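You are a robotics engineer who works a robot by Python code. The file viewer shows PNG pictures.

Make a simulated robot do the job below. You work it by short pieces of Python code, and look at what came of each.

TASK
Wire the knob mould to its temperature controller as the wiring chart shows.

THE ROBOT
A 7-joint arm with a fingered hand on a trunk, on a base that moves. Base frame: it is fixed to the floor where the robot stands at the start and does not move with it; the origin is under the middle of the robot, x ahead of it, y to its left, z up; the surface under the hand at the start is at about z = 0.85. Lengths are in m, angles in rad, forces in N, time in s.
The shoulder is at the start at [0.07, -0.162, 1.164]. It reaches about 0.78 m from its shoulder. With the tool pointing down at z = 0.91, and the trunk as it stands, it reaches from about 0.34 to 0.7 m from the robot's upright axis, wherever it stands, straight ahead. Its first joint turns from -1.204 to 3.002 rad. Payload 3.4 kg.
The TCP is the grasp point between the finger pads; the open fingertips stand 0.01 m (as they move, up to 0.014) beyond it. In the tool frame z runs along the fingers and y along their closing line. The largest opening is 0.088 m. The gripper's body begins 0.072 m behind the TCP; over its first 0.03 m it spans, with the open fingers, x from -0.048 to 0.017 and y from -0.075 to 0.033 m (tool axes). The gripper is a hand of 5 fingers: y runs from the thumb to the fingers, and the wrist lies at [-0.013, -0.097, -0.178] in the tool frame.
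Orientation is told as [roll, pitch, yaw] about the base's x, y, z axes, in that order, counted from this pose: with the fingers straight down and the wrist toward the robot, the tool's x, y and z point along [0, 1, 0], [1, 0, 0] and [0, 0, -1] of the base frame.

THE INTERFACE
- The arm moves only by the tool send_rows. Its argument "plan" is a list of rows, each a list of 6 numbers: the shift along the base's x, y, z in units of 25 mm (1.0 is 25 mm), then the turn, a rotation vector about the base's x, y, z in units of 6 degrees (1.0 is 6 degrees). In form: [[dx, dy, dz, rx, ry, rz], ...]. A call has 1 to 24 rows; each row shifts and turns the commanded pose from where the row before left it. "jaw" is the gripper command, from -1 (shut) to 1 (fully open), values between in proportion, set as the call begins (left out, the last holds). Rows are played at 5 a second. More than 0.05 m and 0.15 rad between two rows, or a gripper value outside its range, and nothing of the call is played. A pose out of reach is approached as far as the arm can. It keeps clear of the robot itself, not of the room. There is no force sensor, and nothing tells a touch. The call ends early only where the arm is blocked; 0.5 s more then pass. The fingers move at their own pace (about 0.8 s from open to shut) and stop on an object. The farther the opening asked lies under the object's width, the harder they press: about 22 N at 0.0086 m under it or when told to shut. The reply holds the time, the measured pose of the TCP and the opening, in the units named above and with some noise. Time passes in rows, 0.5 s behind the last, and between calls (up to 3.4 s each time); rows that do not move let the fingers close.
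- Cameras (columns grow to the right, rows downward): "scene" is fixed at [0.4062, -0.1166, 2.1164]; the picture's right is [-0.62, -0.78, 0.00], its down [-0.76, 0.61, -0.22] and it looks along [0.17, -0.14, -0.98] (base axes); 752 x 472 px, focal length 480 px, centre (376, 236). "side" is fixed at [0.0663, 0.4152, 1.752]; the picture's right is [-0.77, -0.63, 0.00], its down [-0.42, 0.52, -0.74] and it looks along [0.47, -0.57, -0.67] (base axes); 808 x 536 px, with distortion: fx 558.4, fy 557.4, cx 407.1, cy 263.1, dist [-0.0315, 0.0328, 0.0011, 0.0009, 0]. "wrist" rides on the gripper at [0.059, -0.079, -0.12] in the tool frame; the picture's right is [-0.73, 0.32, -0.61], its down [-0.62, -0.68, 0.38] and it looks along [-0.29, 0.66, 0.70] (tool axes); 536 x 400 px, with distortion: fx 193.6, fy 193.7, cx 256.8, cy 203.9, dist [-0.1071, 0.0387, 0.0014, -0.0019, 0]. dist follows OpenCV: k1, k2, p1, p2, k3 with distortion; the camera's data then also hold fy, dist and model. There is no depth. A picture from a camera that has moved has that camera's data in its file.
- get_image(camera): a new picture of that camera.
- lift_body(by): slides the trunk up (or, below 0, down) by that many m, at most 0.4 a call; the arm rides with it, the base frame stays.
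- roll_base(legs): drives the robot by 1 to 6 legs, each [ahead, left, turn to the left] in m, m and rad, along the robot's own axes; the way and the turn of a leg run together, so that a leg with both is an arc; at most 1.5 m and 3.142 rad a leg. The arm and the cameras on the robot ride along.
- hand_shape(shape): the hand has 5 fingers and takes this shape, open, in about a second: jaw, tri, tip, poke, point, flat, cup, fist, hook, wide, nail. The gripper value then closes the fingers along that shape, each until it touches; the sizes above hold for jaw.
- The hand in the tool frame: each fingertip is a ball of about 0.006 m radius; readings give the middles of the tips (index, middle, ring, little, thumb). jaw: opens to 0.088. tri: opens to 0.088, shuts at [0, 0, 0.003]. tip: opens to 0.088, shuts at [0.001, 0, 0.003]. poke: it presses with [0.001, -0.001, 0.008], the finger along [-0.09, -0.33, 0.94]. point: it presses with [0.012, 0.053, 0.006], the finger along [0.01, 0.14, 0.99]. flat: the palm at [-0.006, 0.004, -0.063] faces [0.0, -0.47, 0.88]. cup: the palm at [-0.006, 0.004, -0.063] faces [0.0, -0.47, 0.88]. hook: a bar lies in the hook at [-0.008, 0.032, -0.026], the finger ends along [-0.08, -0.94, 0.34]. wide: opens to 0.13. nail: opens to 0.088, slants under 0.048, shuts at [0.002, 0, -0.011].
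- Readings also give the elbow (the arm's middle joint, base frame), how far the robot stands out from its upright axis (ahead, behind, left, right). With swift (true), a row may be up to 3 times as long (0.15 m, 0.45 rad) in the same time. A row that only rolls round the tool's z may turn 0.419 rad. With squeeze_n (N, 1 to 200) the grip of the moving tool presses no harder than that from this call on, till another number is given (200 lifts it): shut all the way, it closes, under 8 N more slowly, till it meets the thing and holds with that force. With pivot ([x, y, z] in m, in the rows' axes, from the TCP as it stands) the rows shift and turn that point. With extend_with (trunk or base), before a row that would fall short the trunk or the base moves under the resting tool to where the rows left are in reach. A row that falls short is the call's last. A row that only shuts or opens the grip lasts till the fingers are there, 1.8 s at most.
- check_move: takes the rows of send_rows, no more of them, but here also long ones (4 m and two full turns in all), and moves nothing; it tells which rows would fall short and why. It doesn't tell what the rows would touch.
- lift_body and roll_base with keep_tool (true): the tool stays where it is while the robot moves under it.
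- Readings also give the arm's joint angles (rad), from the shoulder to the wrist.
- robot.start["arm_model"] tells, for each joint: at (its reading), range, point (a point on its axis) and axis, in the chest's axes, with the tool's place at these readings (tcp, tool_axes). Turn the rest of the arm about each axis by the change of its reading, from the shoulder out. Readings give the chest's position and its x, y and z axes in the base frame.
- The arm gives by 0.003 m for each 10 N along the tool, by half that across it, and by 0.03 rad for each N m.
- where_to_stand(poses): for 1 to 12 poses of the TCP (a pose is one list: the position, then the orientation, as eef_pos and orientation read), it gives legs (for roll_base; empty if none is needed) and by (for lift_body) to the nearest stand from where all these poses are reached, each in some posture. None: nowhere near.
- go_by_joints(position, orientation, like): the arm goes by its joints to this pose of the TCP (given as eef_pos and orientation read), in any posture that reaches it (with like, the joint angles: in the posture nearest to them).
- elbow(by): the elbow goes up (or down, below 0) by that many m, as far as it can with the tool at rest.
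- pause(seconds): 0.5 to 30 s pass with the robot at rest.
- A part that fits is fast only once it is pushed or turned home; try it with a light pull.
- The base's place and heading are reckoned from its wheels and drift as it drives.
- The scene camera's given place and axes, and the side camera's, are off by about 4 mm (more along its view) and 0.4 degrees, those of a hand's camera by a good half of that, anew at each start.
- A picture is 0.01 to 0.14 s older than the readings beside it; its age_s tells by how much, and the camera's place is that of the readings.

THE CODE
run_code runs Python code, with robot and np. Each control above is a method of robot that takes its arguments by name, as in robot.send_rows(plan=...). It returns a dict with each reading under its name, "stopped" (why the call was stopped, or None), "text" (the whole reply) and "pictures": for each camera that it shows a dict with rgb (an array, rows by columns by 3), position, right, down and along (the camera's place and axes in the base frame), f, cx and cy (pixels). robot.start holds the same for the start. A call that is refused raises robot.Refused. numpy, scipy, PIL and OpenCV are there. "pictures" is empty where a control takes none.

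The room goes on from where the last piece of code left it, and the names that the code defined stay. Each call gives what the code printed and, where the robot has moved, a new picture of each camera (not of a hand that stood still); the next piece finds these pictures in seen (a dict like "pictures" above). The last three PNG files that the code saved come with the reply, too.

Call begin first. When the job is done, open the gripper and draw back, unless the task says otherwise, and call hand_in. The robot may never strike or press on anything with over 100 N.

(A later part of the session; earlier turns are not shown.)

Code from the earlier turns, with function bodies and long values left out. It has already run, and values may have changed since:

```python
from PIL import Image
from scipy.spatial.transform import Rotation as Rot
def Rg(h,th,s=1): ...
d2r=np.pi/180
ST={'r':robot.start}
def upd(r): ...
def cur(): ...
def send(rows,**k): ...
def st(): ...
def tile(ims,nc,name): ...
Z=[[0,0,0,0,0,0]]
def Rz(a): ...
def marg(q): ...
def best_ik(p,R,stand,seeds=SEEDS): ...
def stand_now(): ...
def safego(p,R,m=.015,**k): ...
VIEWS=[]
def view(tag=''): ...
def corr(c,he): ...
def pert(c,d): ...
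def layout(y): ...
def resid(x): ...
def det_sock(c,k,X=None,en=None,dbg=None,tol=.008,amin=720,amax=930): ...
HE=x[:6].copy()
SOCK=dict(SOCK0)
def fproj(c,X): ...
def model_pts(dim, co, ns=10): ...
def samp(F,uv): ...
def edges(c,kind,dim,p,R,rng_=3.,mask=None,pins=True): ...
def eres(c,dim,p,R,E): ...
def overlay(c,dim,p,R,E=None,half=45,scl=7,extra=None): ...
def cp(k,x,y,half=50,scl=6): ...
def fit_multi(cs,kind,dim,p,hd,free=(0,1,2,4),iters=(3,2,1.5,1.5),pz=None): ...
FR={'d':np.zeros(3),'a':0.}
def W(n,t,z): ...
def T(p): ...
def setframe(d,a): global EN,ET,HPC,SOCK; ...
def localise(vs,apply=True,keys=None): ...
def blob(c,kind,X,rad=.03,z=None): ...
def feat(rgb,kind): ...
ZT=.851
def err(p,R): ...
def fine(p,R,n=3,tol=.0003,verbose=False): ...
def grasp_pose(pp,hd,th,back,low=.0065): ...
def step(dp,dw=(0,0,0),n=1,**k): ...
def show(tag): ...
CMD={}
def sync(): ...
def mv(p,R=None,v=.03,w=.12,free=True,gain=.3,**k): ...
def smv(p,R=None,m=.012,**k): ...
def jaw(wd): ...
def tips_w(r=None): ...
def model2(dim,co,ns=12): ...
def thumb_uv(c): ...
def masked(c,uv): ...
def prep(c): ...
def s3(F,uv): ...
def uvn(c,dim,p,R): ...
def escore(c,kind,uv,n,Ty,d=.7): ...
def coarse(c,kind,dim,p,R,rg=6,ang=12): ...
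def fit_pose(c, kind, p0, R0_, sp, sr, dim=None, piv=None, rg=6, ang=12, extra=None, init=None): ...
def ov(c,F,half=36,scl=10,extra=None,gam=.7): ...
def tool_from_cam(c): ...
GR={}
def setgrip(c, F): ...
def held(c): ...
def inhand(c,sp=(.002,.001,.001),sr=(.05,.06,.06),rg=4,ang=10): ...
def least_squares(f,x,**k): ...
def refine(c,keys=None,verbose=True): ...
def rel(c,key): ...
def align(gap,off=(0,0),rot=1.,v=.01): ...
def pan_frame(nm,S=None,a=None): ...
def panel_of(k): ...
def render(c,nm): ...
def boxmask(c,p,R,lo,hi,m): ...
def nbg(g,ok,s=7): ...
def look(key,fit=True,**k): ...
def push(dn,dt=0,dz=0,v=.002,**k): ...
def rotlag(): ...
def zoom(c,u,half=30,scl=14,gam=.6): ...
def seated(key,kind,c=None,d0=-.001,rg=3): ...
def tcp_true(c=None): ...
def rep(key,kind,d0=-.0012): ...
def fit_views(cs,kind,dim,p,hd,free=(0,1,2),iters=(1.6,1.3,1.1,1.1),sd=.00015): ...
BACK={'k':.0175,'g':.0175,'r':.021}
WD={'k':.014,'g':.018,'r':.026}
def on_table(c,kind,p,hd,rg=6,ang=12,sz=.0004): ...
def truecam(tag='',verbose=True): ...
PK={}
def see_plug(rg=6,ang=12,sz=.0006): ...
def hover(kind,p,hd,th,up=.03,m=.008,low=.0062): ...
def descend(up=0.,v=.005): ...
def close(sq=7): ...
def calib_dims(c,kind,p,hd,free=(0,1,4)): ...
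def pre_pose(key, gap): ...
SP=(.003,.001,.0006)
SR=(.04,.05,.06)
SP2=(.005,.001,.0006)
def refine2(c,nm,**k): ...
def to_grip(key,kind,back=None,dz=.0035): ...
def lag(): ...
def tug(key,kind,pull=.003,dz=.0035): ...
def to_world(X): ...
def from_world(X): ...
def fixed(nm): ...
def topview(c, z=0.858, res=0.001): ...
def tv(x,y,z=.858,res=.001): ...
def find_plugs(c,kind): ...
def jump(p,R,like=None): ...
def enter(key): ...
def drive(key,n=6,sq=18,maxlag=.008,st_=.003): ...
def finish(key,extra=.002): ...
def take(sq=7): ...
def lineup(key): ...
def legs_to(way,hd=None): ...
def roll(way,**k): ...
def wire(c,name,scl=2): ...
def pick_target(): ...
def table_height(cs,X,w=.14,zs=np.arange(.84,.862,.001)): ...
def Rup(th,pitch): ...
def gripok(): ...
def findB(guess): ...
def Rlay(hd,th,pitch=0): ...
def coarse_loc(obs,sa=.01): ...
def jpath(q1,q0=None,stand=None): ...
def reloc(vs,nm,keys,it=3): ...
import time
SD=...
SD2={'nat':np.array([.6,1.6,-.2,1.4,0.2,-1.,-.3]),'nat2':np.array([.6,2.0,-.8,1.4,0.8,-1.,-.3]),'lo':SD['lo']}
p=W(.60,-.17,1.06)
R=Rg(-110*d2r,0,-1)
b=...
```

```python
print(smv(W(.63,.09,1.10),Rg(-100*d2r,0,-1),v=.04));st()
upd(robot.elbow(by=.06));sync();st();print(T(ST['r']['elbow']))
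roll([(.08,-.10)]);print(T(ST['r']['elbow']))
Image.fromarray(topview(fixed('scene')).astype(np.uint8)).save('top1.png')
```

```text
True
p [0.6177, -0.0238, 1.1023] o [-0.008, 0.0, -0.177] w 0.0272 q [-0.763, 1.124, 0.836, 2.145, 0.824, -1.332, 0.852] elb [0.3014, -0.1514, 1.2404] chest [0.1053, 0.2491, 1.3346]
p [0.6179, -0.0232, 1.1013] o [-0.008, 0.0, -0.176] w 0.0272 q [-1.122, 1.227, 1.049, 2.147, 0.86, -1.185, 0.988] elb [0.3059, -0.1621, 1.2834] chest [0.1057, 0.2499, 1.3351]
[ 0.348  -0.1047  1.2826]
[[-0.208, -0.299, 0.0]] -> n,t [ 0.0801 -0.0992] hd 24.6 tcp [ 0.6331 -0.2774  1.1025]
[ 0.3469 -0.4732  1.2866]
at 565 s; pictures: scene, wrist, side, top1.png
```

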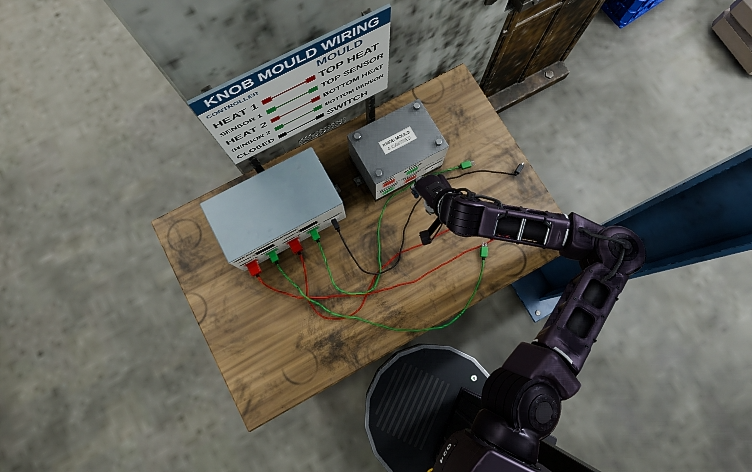

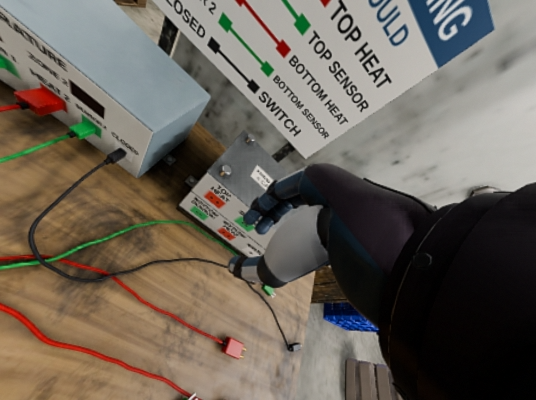

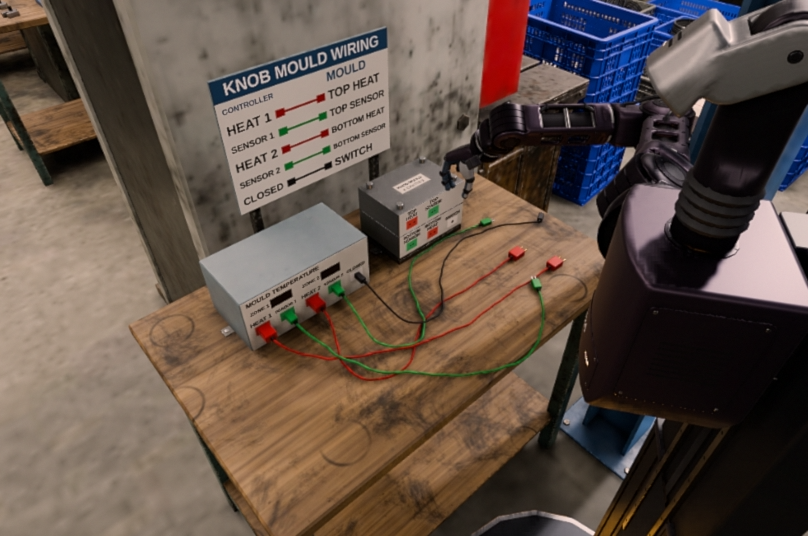

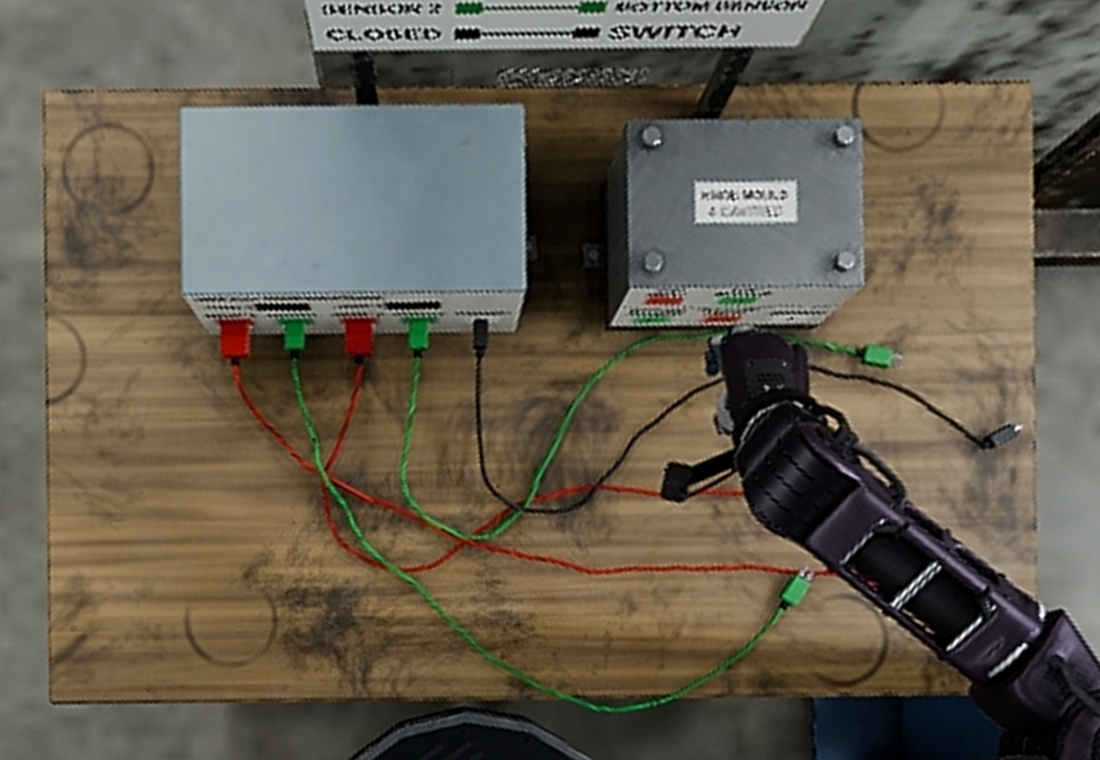

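```python
roll([(.083,-.18)]);upd(robot.lift_body(by=-.115));sync();st();print(T(ST['r']['elbow']))
vs=[]
for p,R in[(W(.62,-.36,.96),Rg(-105*d2r,0,-1)),(W(.66,-.42,.94),Rg(-110*d2r,0,-1)),(W(.64,-.36,.93),Rg(-125*d2r,0,-1))]:
    print(smv(p,R,v=.03),T(ST['r']['elbow']),ST['r']['joint angles']);vs.append(view('loc'));c=corr(vs[-1],HE)
    print([(k,det_sock(c,k,tol=.03,amin=500,amax=1300),np.round(fproj(c,SOCK[k]))) for k in('TH','TS','BS','BH')])
tile([Image.fromarray(v['rgb']) for v in vs],2,'a.png')
```

```text
[[-0.044, -0.068, 0.0]] -> n,t [ 0.0772 -0.1756] hd 24.9 tcp [ 0.6348 -0.3581  1.1011]
p [0.5426, -0.4618, 0.9872] o [-0.006, -0.001, -0.181] w 0.0272 q [-1.1, 1.222, 1.026, 2.147, 0.853, -1.187, 0.988] elb [0.2252, -0.603, 1.1701] chest [0.0319, -0.1885, 1.221]
[ 0.3491 -0.5529  1.1693]
True [ 0.339  -0.5527  1.1455] [-0.979, 1.157, 0.86, 2.19, 0.731, -1.237, 1.077]
[('TH', (array([209.607 ,  90.1646]), np.float64(858.08)), array([209.,  87.])), ('TS', (array([257.1018, 132.7772]), np.float64(852.6400000000001)), array([256., 130.])), ('BS', (array([187.0601, 128.975 ]), np.float64(862.08)), array([186., 126.])), ('BH', (array([228.3677, 161.9882]), np.float64(910.0799999999999)), array([228., 159.]))]
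True [ 0.3319 -0.5448  1.1184] [-0.829, 1.093, 0.801, 1.932, 0.761, -1.159, 0.881]
[('TH', None, array([110.,  22.])), ('TS', (array([195.4882,  93.0336]), np.float64(853.6)), array([194.,  89.])), ('BS', (array([107.7296,  97.9209]), np.float64(850.4)), array([107.,  94.])), ('BH', (array([171.6789, 140.2969]), np.float64(894.88)), array([171., 137.]))]
True [ 0.3792 -0.5327  1.1512] [-0.791, 1.3, 0.536, 2.096, 0.611, -1.37, 1.532]
[('TH', (array([154.6532,  55.6853]), np.float64(858.5600000000002)), array([152.,  51.])), ('TS', (array([235.5318, 105.1666]), np.float64(855.5200000000001)), array([233., 101.])), ('BS', (array([138.0795, 118.6698]), np.float64(853.7600000000002)), array([136., 115.])), ('BH', (array([204.1313, 147.9838]), np.float64(905.6000000000001)), array([203., 145.]))]
at 574 s; pictures: scene, wrist, side, a.png
```

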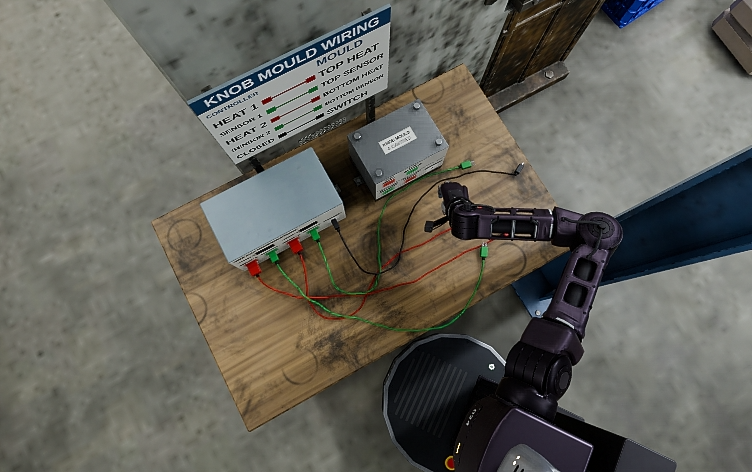

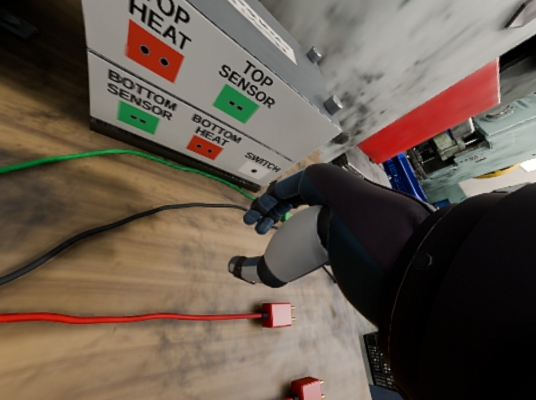

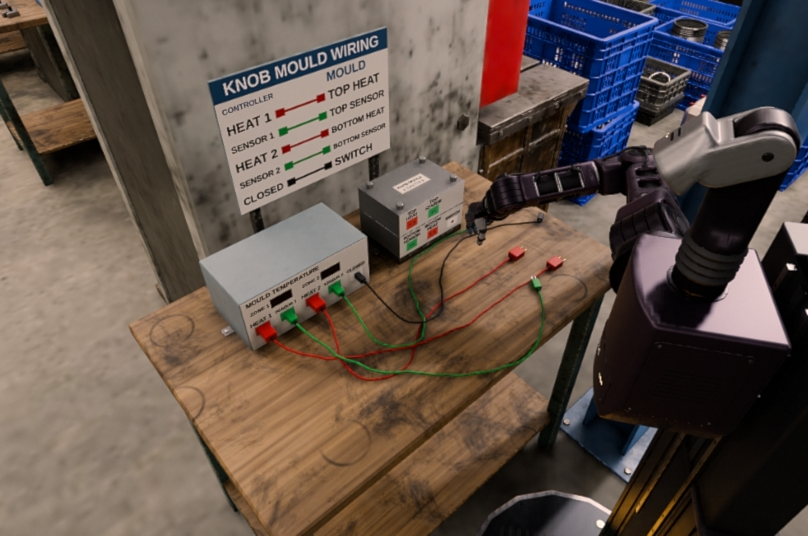

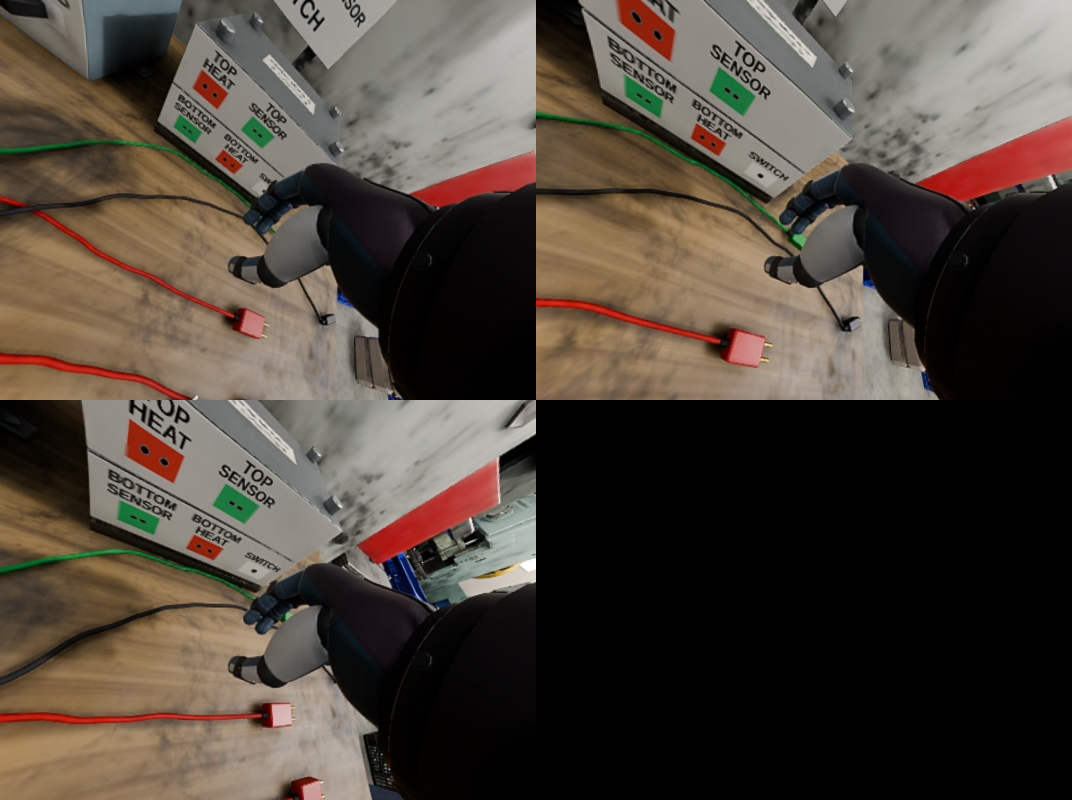

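```python
localise(vs,keys=['TH','TS','BS','BH']);reloc(vs,'mould',['TH','TS','BS','BH','SW'],it=2)
def pick_target():
    s=PK.get('s',1);R=Rg(PK['hd'],PK['th'],s);h=min(np.array([-.0076,0,.0035])@R[2],np.array([.0068,0,.004])@R[2])
    p=PK['p']+Rz(PK['hd'])@[-(PK.get('back') or BACK[PK['kind']]),-.0012*s,0];p[2]=ZT+FR['d'][2]+PK.get('low',.0062)-h;return p,R
def hover(kind,p,hd,th,up=.03,m=.008,low=.0062,s=1,back=None,gap=.012):
    GR['kind']=None;PK.update(kind=kind,p=np.array(p,float),hd=hd,th=th,low=low,s=s,back=back);gp,gR=pick_target()
    return smv(gp+[0,0,up],gR,m=m,jaw=jaw(WD[kind]+gap))
def take(sq=7,up=.012):
    s=PK.get('s',1);bk=PK.get('back') or BACK[PK['kind']]
    descend(0,v=.003);ims=[see_plug(sz=.0003)]
    if abs(PK['rel'][1]-.0012*s)>.002 or abs(PK['rel'][0]-bk)>.0017: descend(0,v=.003)
    ims.append(close(sq));mv(CMD['p']+[0,0,up],v=.004,free=False);c=corr(view('L'),HE);ims.append(ov(c,inhand(c,sp=SP,sr=SR),scl=7));return ims
fp=find_plugs(fixed('scene'),'g')
hd=-108*d2r+FR['a'];X=W(.723,-.487,.858)+Rz(hd)@[.014,0,0]
print(smv(W(.70,-.485,.93),Rg(hd,0,-1),v=.03));print(hover('g',X,hd,0,up=.03,s=-1,back=.0145,gap=.010));st()
ims=[see_plug(rg=8,sz=.0003)];tile(ims,2,'a.png')
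```

```text
frame [-0.0188  0.0059  0.0008] -0.9195683475851202 n 11 [(0, 'TH'), (0, 'TS'), (0, 'BS'), (0, 'BH'), (1, 'TS'), (1, 'BS'), (1, 'BH'), (2, 'TH'), (2, 'TS'), (2, 'BS'), (2, 'BH')] rms 0.03628152285694559
[[-0.   0.1 -0.1 -0.   0.2 -0. ]
 [ 0.1  0.1  0.  -0.4  0.   0.1]
 [-0.1 -0.2  0.  -0.2 -0.  -0.1]]
panel: tcp corr [-0.3  0.2  0.2] sd [0.11 0.13 0.1 ] rot [ 0.2  1.4 -0.8] n 9233 s 0.026 corr 0.99
panel: tcp corr [ 0.3 -0.1  0.1] sd [0.07 0.03 0.04] rot [0.2 1.1 1.6] n 17964 s 0.024 corr 0.99
panel: tcp corr [ 0.1 -0.1 -0. ] sd [0.03 0.04 0.04] rot [ 0.2  0.7 -0.3] n 18658 s 0.024 corr 0.99
frame [-0.018   0.0069  0.0006] -1.0007133425778134
g n,t [ 0.746 -0.029] axis 167 area 666
g n,t [0.745 0.095] axis 167 area 660
g n,t [ 0.723 -0.487] axis 69 area 493
g n,t [ 0.489 -0.404] axis 137 area 483
True
True
p [0.5999, -0.6081, 0.8903] o [0.002, 0.002, -0.336] w 0.0272 q [-0.651, 1.187, 0.548, 1.436, 0.929, -0.833, 0.607] elb [0.2453, -0.5875, 1.1204] chest [0.0313, -0.1882, 1.219]
cam by mould [0.7 0.4 0.1] plug [ 0.7203 -0.5019  0.8577] hd -112.7 rel [ 15.6  -0.4 -32.1] dh -3.5 dz -0.1 n 46 rms 0.37
at 576 s; pictures: scene, wrist, side, a.png
```

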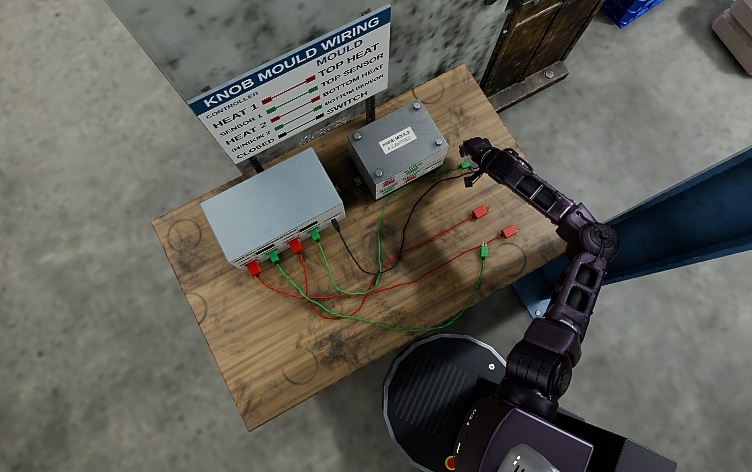

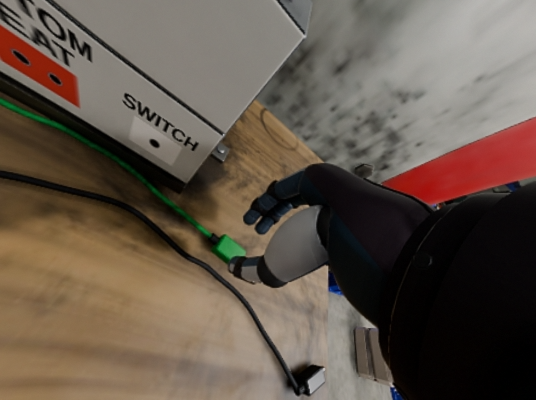

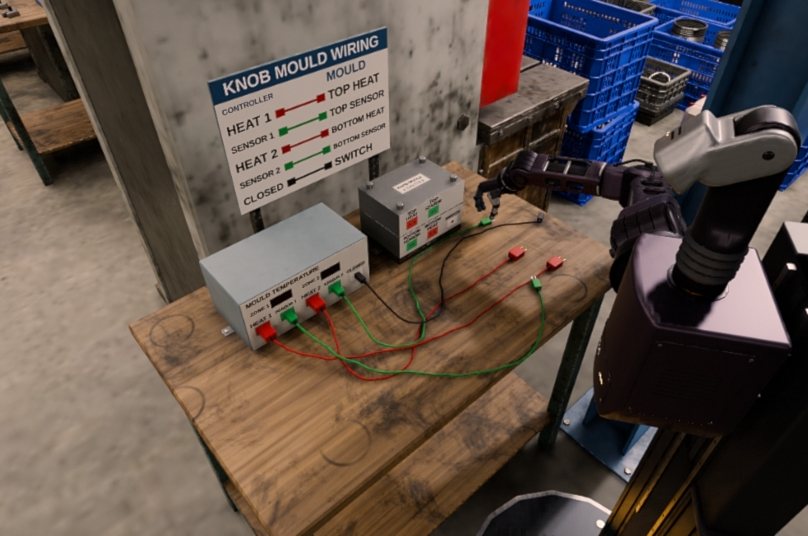

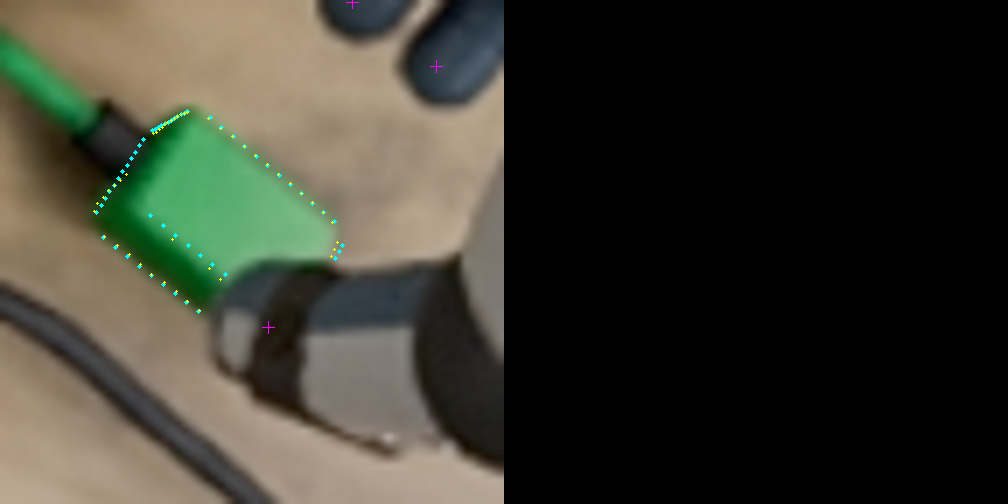

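```python
descend(.008);ims=[see_plug(sz=.0003)];ims+=take(sq=8);st();tile(ims,2,'a.png')
```

```text
cam by mould [-0.   1.5  0.9] plug [ 0.721  -0.5011  0.8576] hd -111.1 rel [ 15.3  -2.4 -13.2] dh 1.5 dz -0.1 n 49 rms 0.38
cam by mould [ 0.5 -0.7  0.4] plug [ 0.7204 -0.5013  0.8578] hd -114.0 rel [13.1 -2.  -4.5] dh -2.9 dz -0.0 n 36 rms 0.2
cam by mould [ 1.1 -0.2  0.2] plug [ 0.7165 -0.5006  0.8578] hd -111.6 rel [13.8 -6.2 -5.7] dh -0.5 dz -0.0 n 36 rms 0.32
w 0.0087 [[0.008, 0.0078, 0.0029], [-0.0072, 0.0081, 0.0039], [-0.0001, -0.0182, 0.0027]]
inhand d(mm) [ 0.5  0.4 -0.3] rpy [-0.7  2.5  2.5] sd [0.2 0.4 0.5] [1.8 1.5 1.2] n 48 rms 0.31 w 0.0086 [[0.008, 0.0078, 0.0029], [-0.0072, 0.0081, 0.0039], [-0.0001, -0.0182, 0.0027]]
p [0.5999, -0.6102, 0.8727] o [0.004, -0.001, -0.368] w 0.0086 q [-0.59, 1.176, 0.456, 1.4, 0.885, -0.799, 0.66] elb [0.25, -0.5817, 1.1151] chest [0.0326, -0.1889, 1.2185]
at 584 s; pictures: scene, wrist, side, a.png
```

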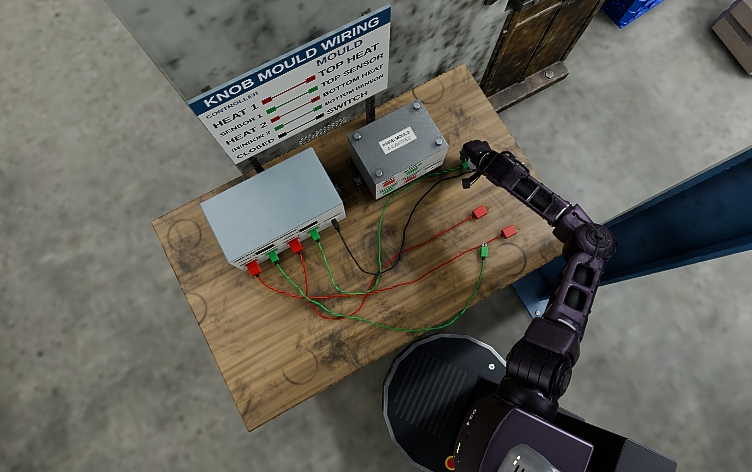

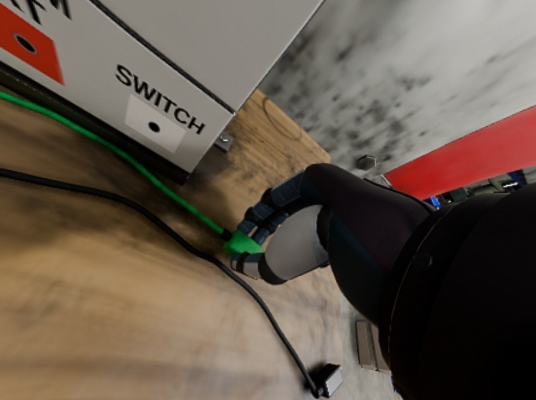

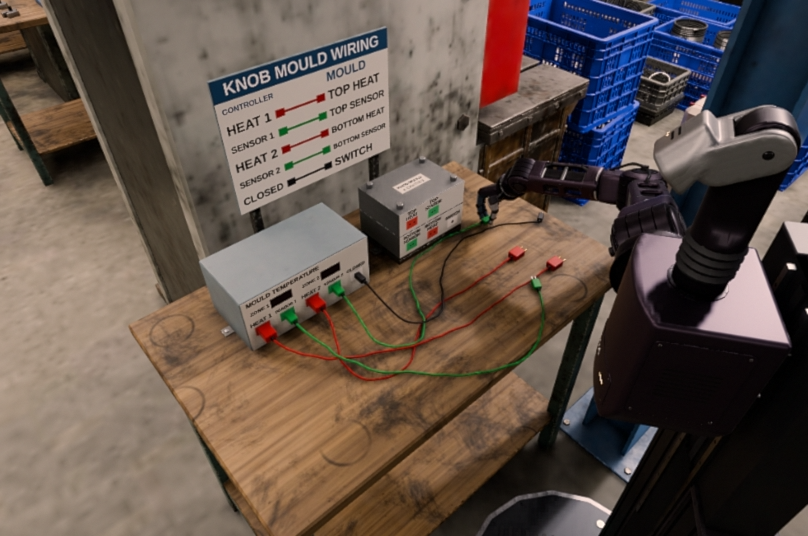

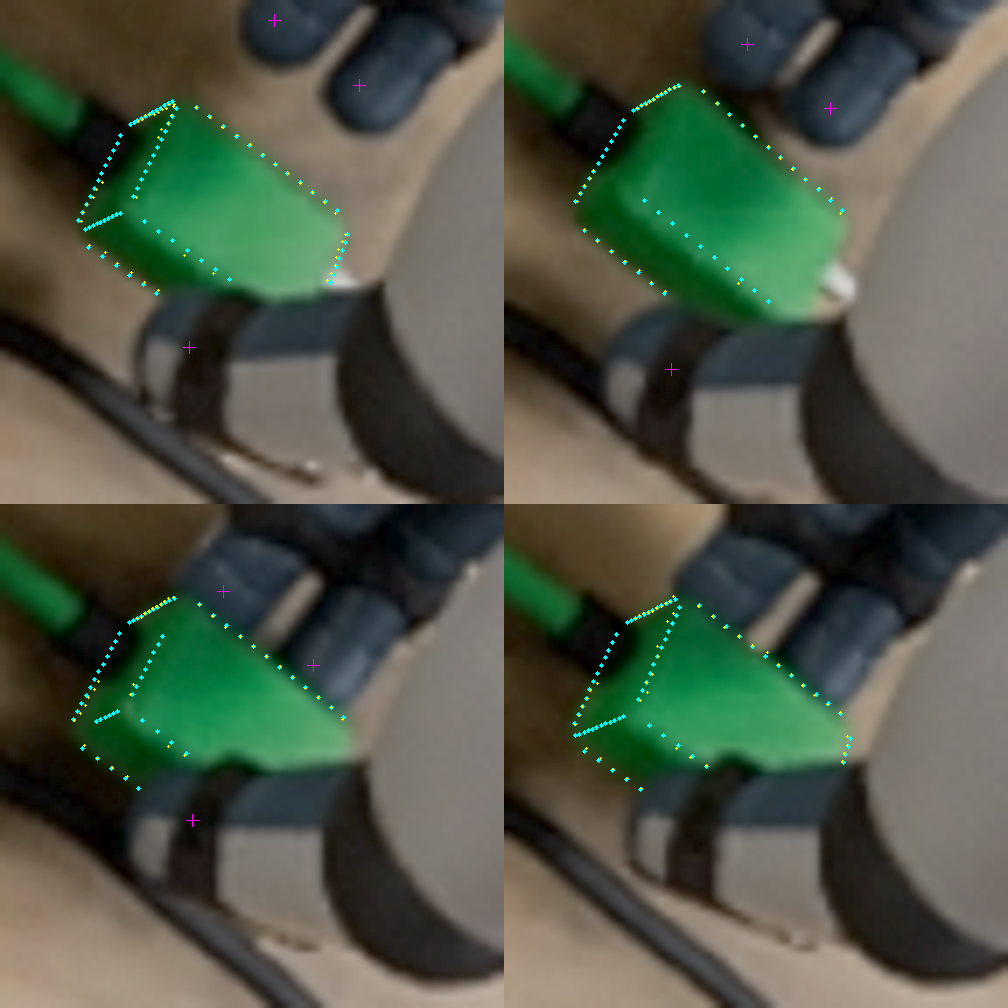

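```python
ims=[];a=FR['a']
mv(CMD['p']+[0,0,.04],v=.012,free=False)
for p,hd in[(W(.665,-.47,.92),-75),(W(.645,-.41,.915),-40),(W(.65,-.375,.90),-8)]:
    ok=smv(p,Rg(hd*d2r+a,0,-1),v=.02,w=.1);print(ok,gripok(),T(ST['r']['elbow']))
    if not ok: break
tile(ims,3,'a.png');Image.fromarray(topview(fixed('side')).astype(np.uint8)).save('top2.png')
```

```text
inhand d(mm) [ 0.6  0.2 -0.3] rpy [-0.1 -0.3  1.1] sd [0.2 0.4 0.5] [2.7 2.  1.5] n 49 rms 0.45 w 0.0086 [[0.008, 0.0078, 0.0029], [-0.0072, 0.0081, 0.0039], [-0.0001, -0.0182, 0.0027]]
[ 0.6659 -0.4722  0.9205] [-0.82, 1.018, 0.902, 1.573, 1.374, -0.946, -0.291]
True True [ 0.32   -0.5447  1.1061]
inhand d(mm) [ 0.7  0.2 -0.1] rpy [ 4.7 -5.1 -3.2] sd [0.2 0.4 0.6] [2.9 2.6 1.6] n 39 rms 0.31 w 0.0086 [[0.008, 0.0078, 0.0029], [-0.0072, 0.0081, 0.0039], [-0.0001, -0.0182, 0.0027]]
[ 0.6456 -0.4095  0.9154] [-0.698, 1.082, 0.761, 1.527, 1.698, -1.119, -0.909]
True True [ 0.3471 -0.5385  1.1073]
inhand d(mm) [ 0.9  0.2 -0. ] rpy [  6.2 -17.   -7.1] sd [0.2 0.3 0.5] [2.2 1.8 1.4] n 41 rms 0.33 w 0.0086 [[0.008, 0.0078, 0.0029], [-0.0072, 0.0081, 0.0039], [-0.0001, -0.0182, 0.0027]]
[ 0.6516 -0.3749  0.8995] [-0.353, 1.347, 0.155, 1.271, 2.1, -1.213, -1.525]
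True True [ 0.4164 -0.5119  1.1498]
at 593 s; pictures: scene, wrist, side, a.png, top2.png
```

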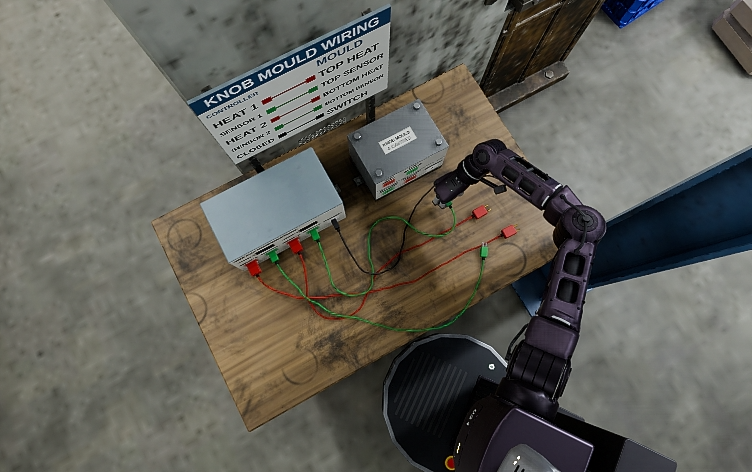

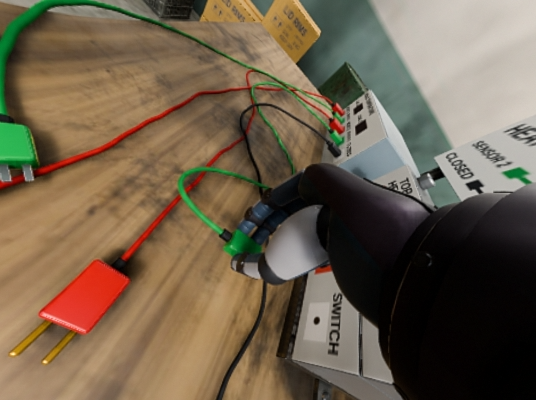

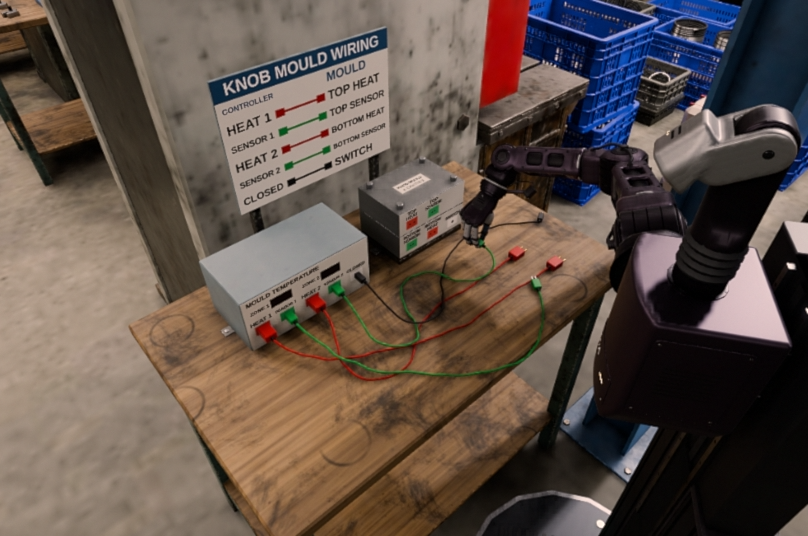

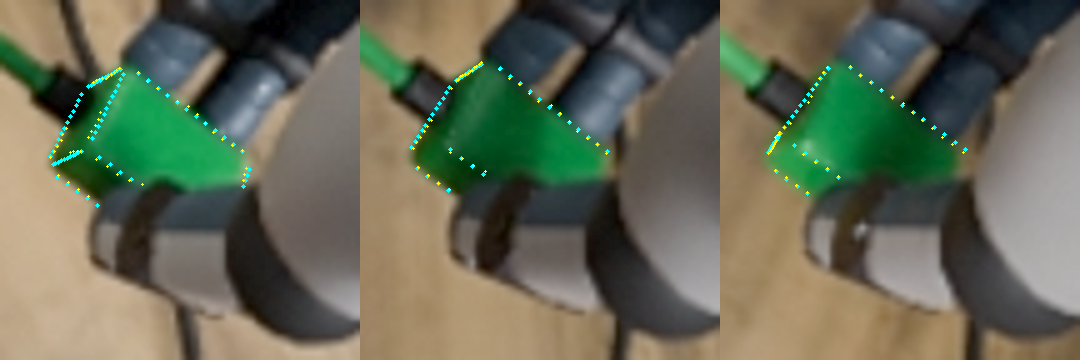

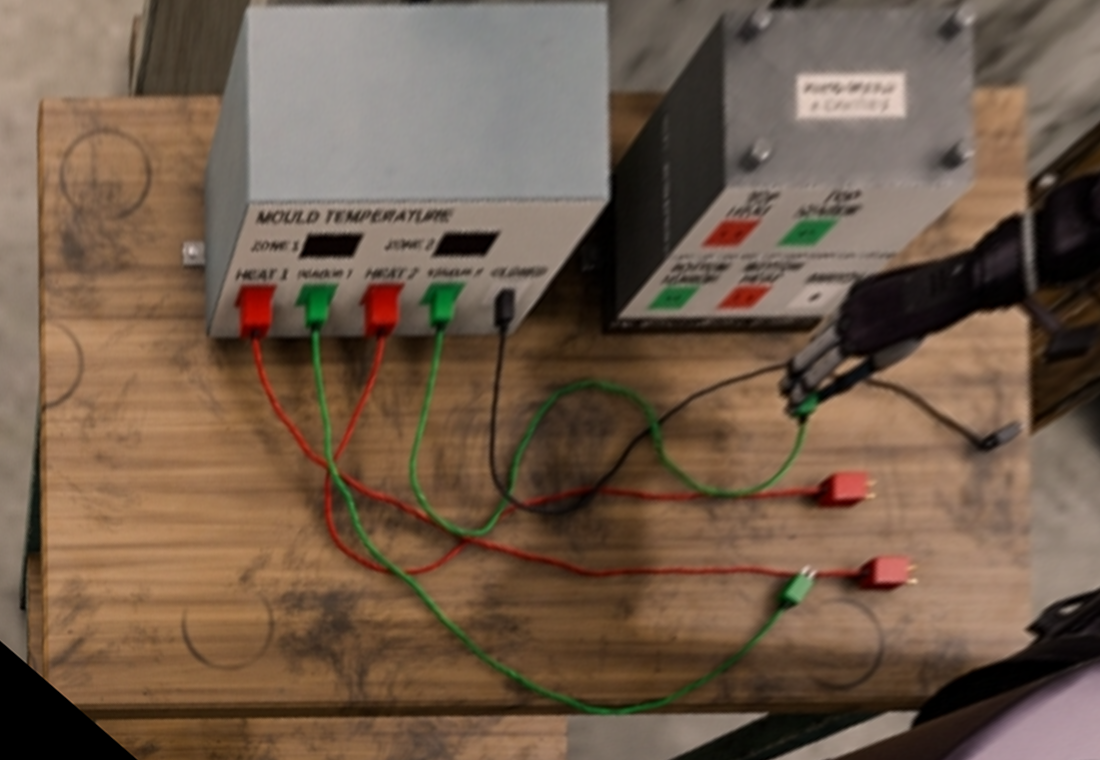

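```python
def setdown(kind,zt=.8622,s=-1):
    ims=[];p=CMD['p'].copy();p[2]=zt+FR['d'][2]+.008;mv(p,v=.008,free=False);ims.append(ov(corr(view('sd'),HE),inhand(corr(VIEWS[-1],HE),sp=SP2,sr=(.1,.15,.15)),scl=6))
    p[2]-=.008;mv(p,v=.003,free=False);c=corr(view('sd'),HE);ims.append(ov(c,inhand(c,sp=SP2,sr=(.1,.15,.15)),scl=6))
    pp,R=held(c);print('held',np.round(T(pp),4),np.round(Rot.from_matrix(R).as_euler('ZYX')/d2r,1),'tcp',T(cur()[0]),lag())
    PK.update(kind=kind,p=pp,hd=np.arctan2(R[1,0],R[0,0]),s=s);return ims
def letgo(kind):
    send(Z*5,jaw=jaw(WD[kind]+.012));GR['kind']=None
    return [see_plug(rg=6,ang=20).resize((432,432))]
ims=setdown('g');tile(ims,2,'a.png')
```

```text
inhand d(mm) [0.4 0.  0. ] rpy [  2.5 -13.3  -5. ] sd [0.3 0.3 0.5] [2.9 3.  2.4] n 36 rms 0.44 w 0.0086 [[0.008, 0.0078, 0.0029], [-0.0072, 0.0081, 0.0039], [-0.0011, -0.0177, 0.003]]
inhand d(mm) [ 0.9 -0.   0. ] rpy [  4.4 -15.4  -8.6] sd [0.3 0.3 0.5] [2.5 2.1 1.6] n 43 rms 0.34 w 0.0086 [[0.008, 0.0078, 0.0029], [-0.0072, 0.0081, 0.0039], [-0.0011, -0.0177, 0.003]]
held [ 0.6633 -0.3823  0.8614] [-19.1 -15.1   5.9] tcp [ 0.6491 -0.3743  0.8636] [ 1.4 -0.8 -1.4]
at 596 s; pictures: scene, wrist, side, a.png
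```

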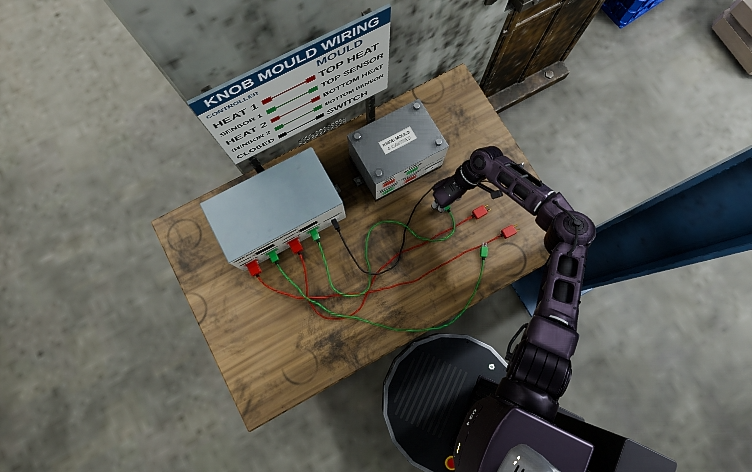

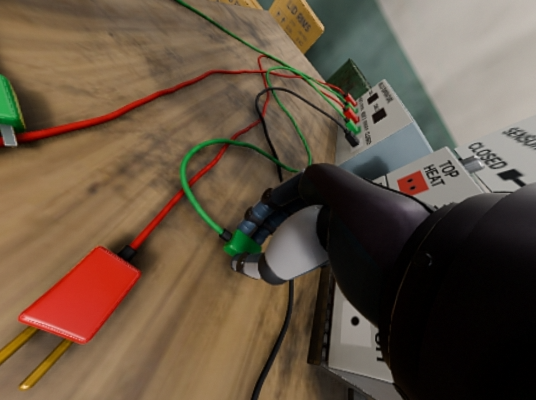

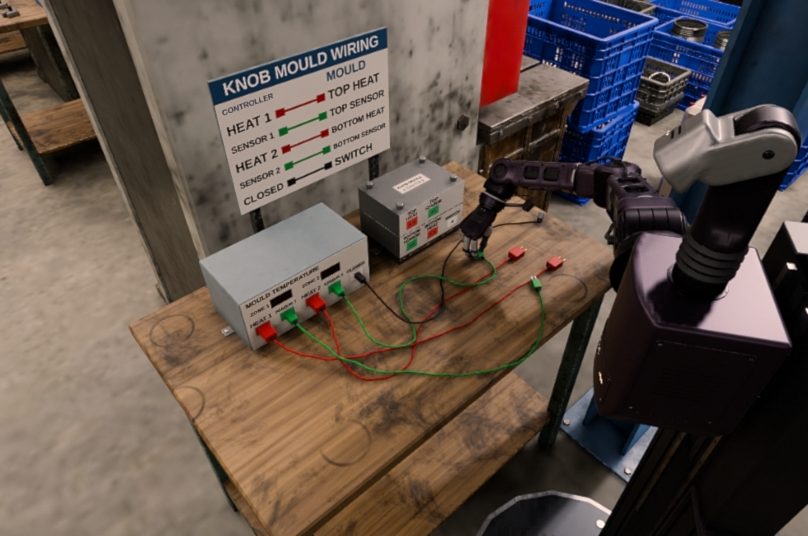

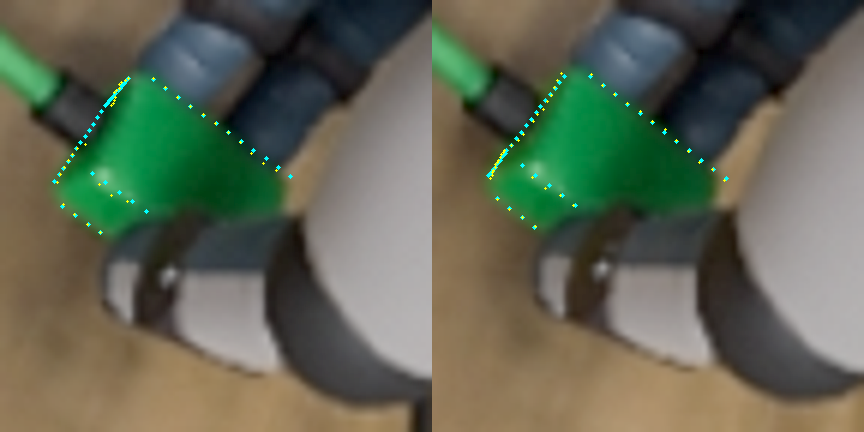

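```python
mv(CMD['p']-[0,0,.001],v=.002,free=False)
ims=letgo('g');mv(CMD['p']+[0,0,.035],v=.008,free=False);ims.append(see_plug(rg=6,ang=20).resize((432,432)));tile(ims,2,'a.png');Image.fromarray(topview(fixed('side')).astype(np.uint8)).save('top2.png')
```

```text
cam by mould [0.1 1.2 1. ] plug [ 0.6664 -0.3825  0.858 ] hd -16.2 rel [17.2 -7.1 -5.8] dh -7.0 dz 0.2 n 37 rms 0.36
cam by mould [0.9 1.  0.3] plug [ 0.6679 -0.3854  0.8578] hd -17.6 rel [ 17.4 -10.5 -38.9] dh -8.3 dz -0.0 n 8 rms 0.49
at 601 s; pictures: scene, wrist, side, a.png, top2.png
```

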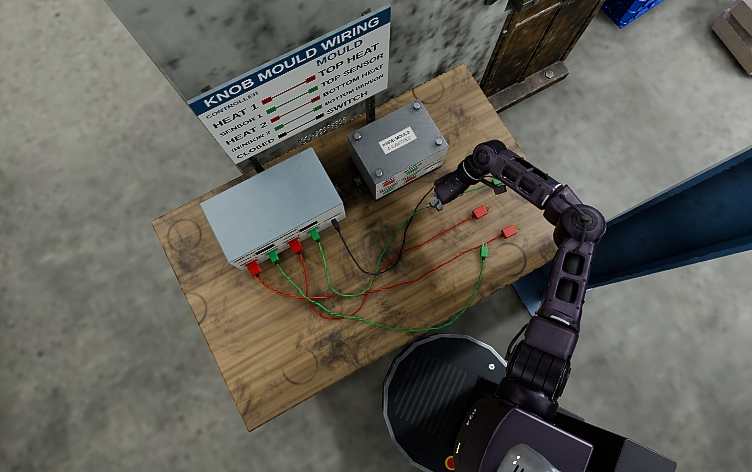

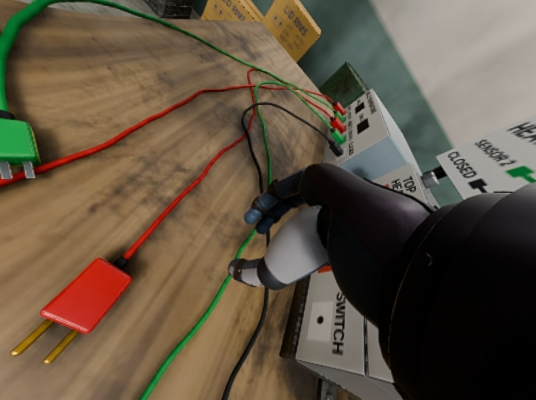

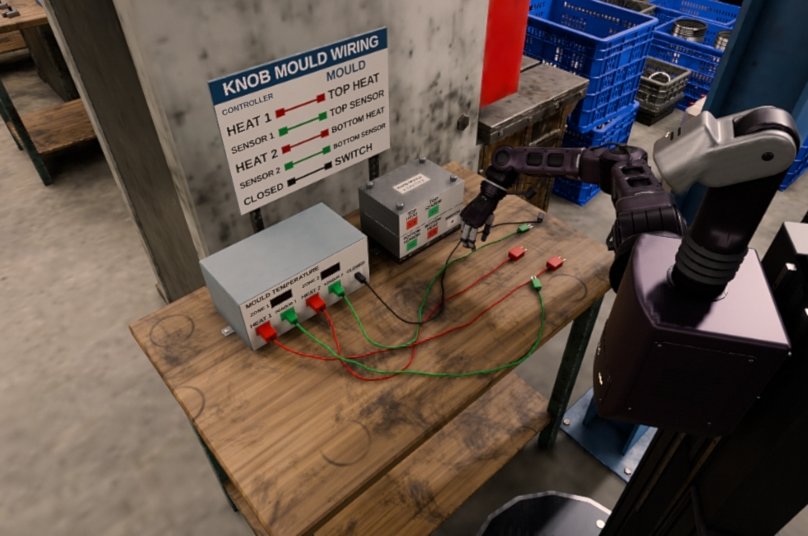

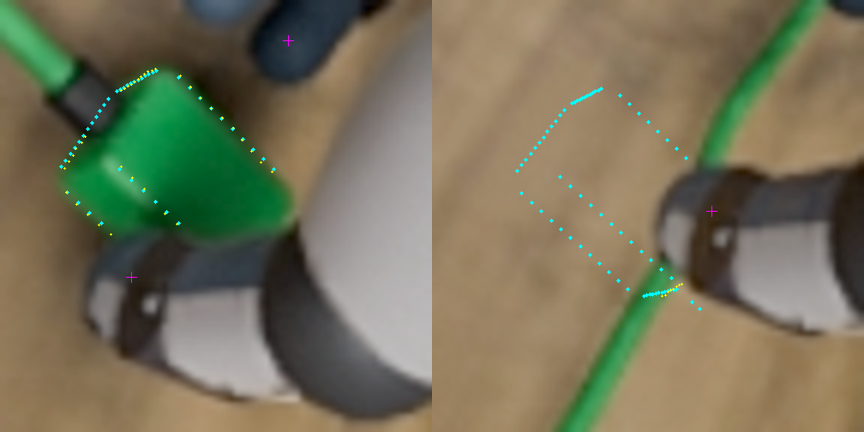

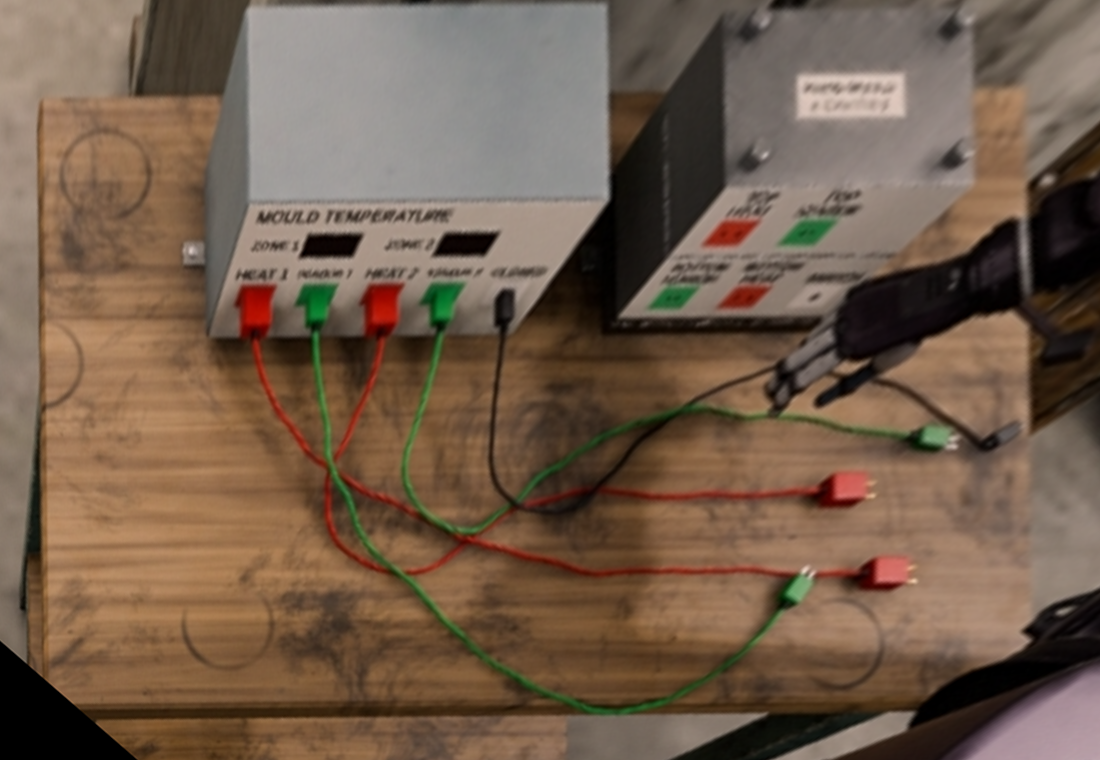

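```python
print(ST['r']['fingertips'])
print(smv(W(.60,-.36,.98),Rg(-70*d2r,0,-1),v=.03));st()
rng=np.random.default_rng(0)
SEED2=[SD['hi'],SD['lo'],np.array([.7,.1,1.3,1.2,2.0,1.1,-1.5]),np.array([.5,1.3,-1.1,1.,-2.3,1.,-.5]),np.array([.5,.8,0,1.,3-.3,1.1,-.3]),np.array([.5,.8,0,1.,-2.7,1.1,.3])]
t0=time.time()
for n_ in(.47,.55,.63):
  for hd in(-45,-60,-75,-100):
    best=[]
    for t_,h_ in[(-.05,25),(-.2,25),(-.2,55),(-.35,55),(-.05,55)]:
      for z_ in(1.3,1.4,1.5):
        b=W(.095,t_,0);o=best_ik(W(n_,-.5,.861),Rg(hd*d2r,20*d2r),(b[0],b[1],h_*d2r,z_),seeds=SEED2);best.append((round(o[0],2),t_,h_,z_,np.round(o[1],1).tolist(),np.round(T(o[2]),2).tolist()))
    best.sort(key=lambda x:-x[0]);print(n_,hd,best[0],best[1][:4])
print(time.time()-t0)
```

```text
[[0.0068, 0.0213, 0.0035], [-0.0071, 0.0213, 0.0033], [-0.0209, -0.0064, -0.046], [-0.0301, -0.0073, -0.0519], [0.0004, -0.0219, 0.0029]]
True
p [0.5045, -0.4594, 0.9816] o [-0.002, -0.002, 0.346] w 0.0313 q [-0.822, 0.942, 0.997, 2.138, 1.178, -1.201, 0.108] elb [0.1755, -0.5881, 1.096] chest [0.0314, -0.1872, 1.2213]
0.47 -45 (np.float64(0.8), -0.2, 55, 1.5, [-0.2, 0.9, -1.4, 0.8, -1.9, 0.6, 0.5], [0.44, -0.33, 1.28]) (np.float64(0.62), -0.2, 55, 1.4)
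0.47 -60 (np.float64(0.83), -0.2, 55, 1.4, [-0.3, 1.3, -1.4, 1.4, -1.8, 0.6, 0.8], [0.52, -0.35, 1.28]) (np.float64(0.71), -0.2, 55, 1.3)
0.47 -75 (np.float64(0.8), -0.2, 55, 1.3, [-0.3, 1.6, -1.5, 1.7, -1.4, 0.5, 0.6], [0.55, -0.33, 1.28]) (np.float64(0.78), -0.2, 55, 1.4)
0.47 -100 (np.float64(0.7), -0.2, 55, 1.3, [-0.4, 1.6, -1.4, 1.5, -0.5, 0.6, 0.1], [0.55, -0.34, 1.27]) (np.float64(0.63), -0.35, 55, 1.3)
0.55 -45 (np.float64(0.85), -0.2, 55, 1.3, [-0.3, 1.6, -1.5, 1.7, -2.0, 0.6, 0.7], [0.55, -0.33, 1.28]) (np.float64(0.79), -0.2, 55, 1.4)
0.55 -60 (np.float64(0.83), -0.2, 55, 1.3, [-0.3, 1.6, -1.5, 1.5, -1.5, 0.6, 0.4], [0.55, -0.33, 1.28]) (np.float64(0.71), -0.2, 55, 1.4)
0.55 -75 (np.float64(0.74), -0.2, 55, 1.3, [-0.3, 1.6, -1.4, 1.4, -1.0, 0.7, 0.2], [0.55, -0.33, 1.27]) (np.float64(0.56), -0.2, 55, 1.4)
0.55 -100 (np.float64(0.46), -0.2, 55, 1.3, [-0.4, 1.5, -1.3, 1.1, -0.5, 1.0, 0.0], [0.54, -0.34, 1.25]) (np.float64(0.36), -0.35, 55, 1.3)
0.63 -45 (np.float64(0.78), -0.2, 55, 1.3, [-0.2, 1.6, -1.4, 1.3, -1.5, 0.6, 0.2], [0.55, -0.33, 1.27]) (np.float64(0.68), -0.2, 55, 1.4)
0.63 -60 (np.float64(0.63), -0.2, 55, 1.3, [-0.2, 1.5, -1.4, 1.2, -1.2, 0.8, 0.0], [0.55, -0.33, 1.26]) (np.float64(0.4), -0.2, 55, 1.4)
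0.63 -75 (np.float64(0.43), -0.2, 55, 1.3, [-0.2, 1.4, -1.3, 0.9, -0.9, 1.0, -0.1], [0.54, -0.33, 1.24]) (np.float64(0.27), -0.2, 25, 1.3)
0.63 -100 (np.float64(0.05), -0.35, 55, 1.3, [0.2, 1.4, -1.3, 0.9, -1.0, 1.4, 0.4], [0.55, -0.45, 1.22]) (np.float64(-0.03), -0.35, 55, 1.4)
16.702512979507446
at 604 s; pictures: scene, wrist, side
```

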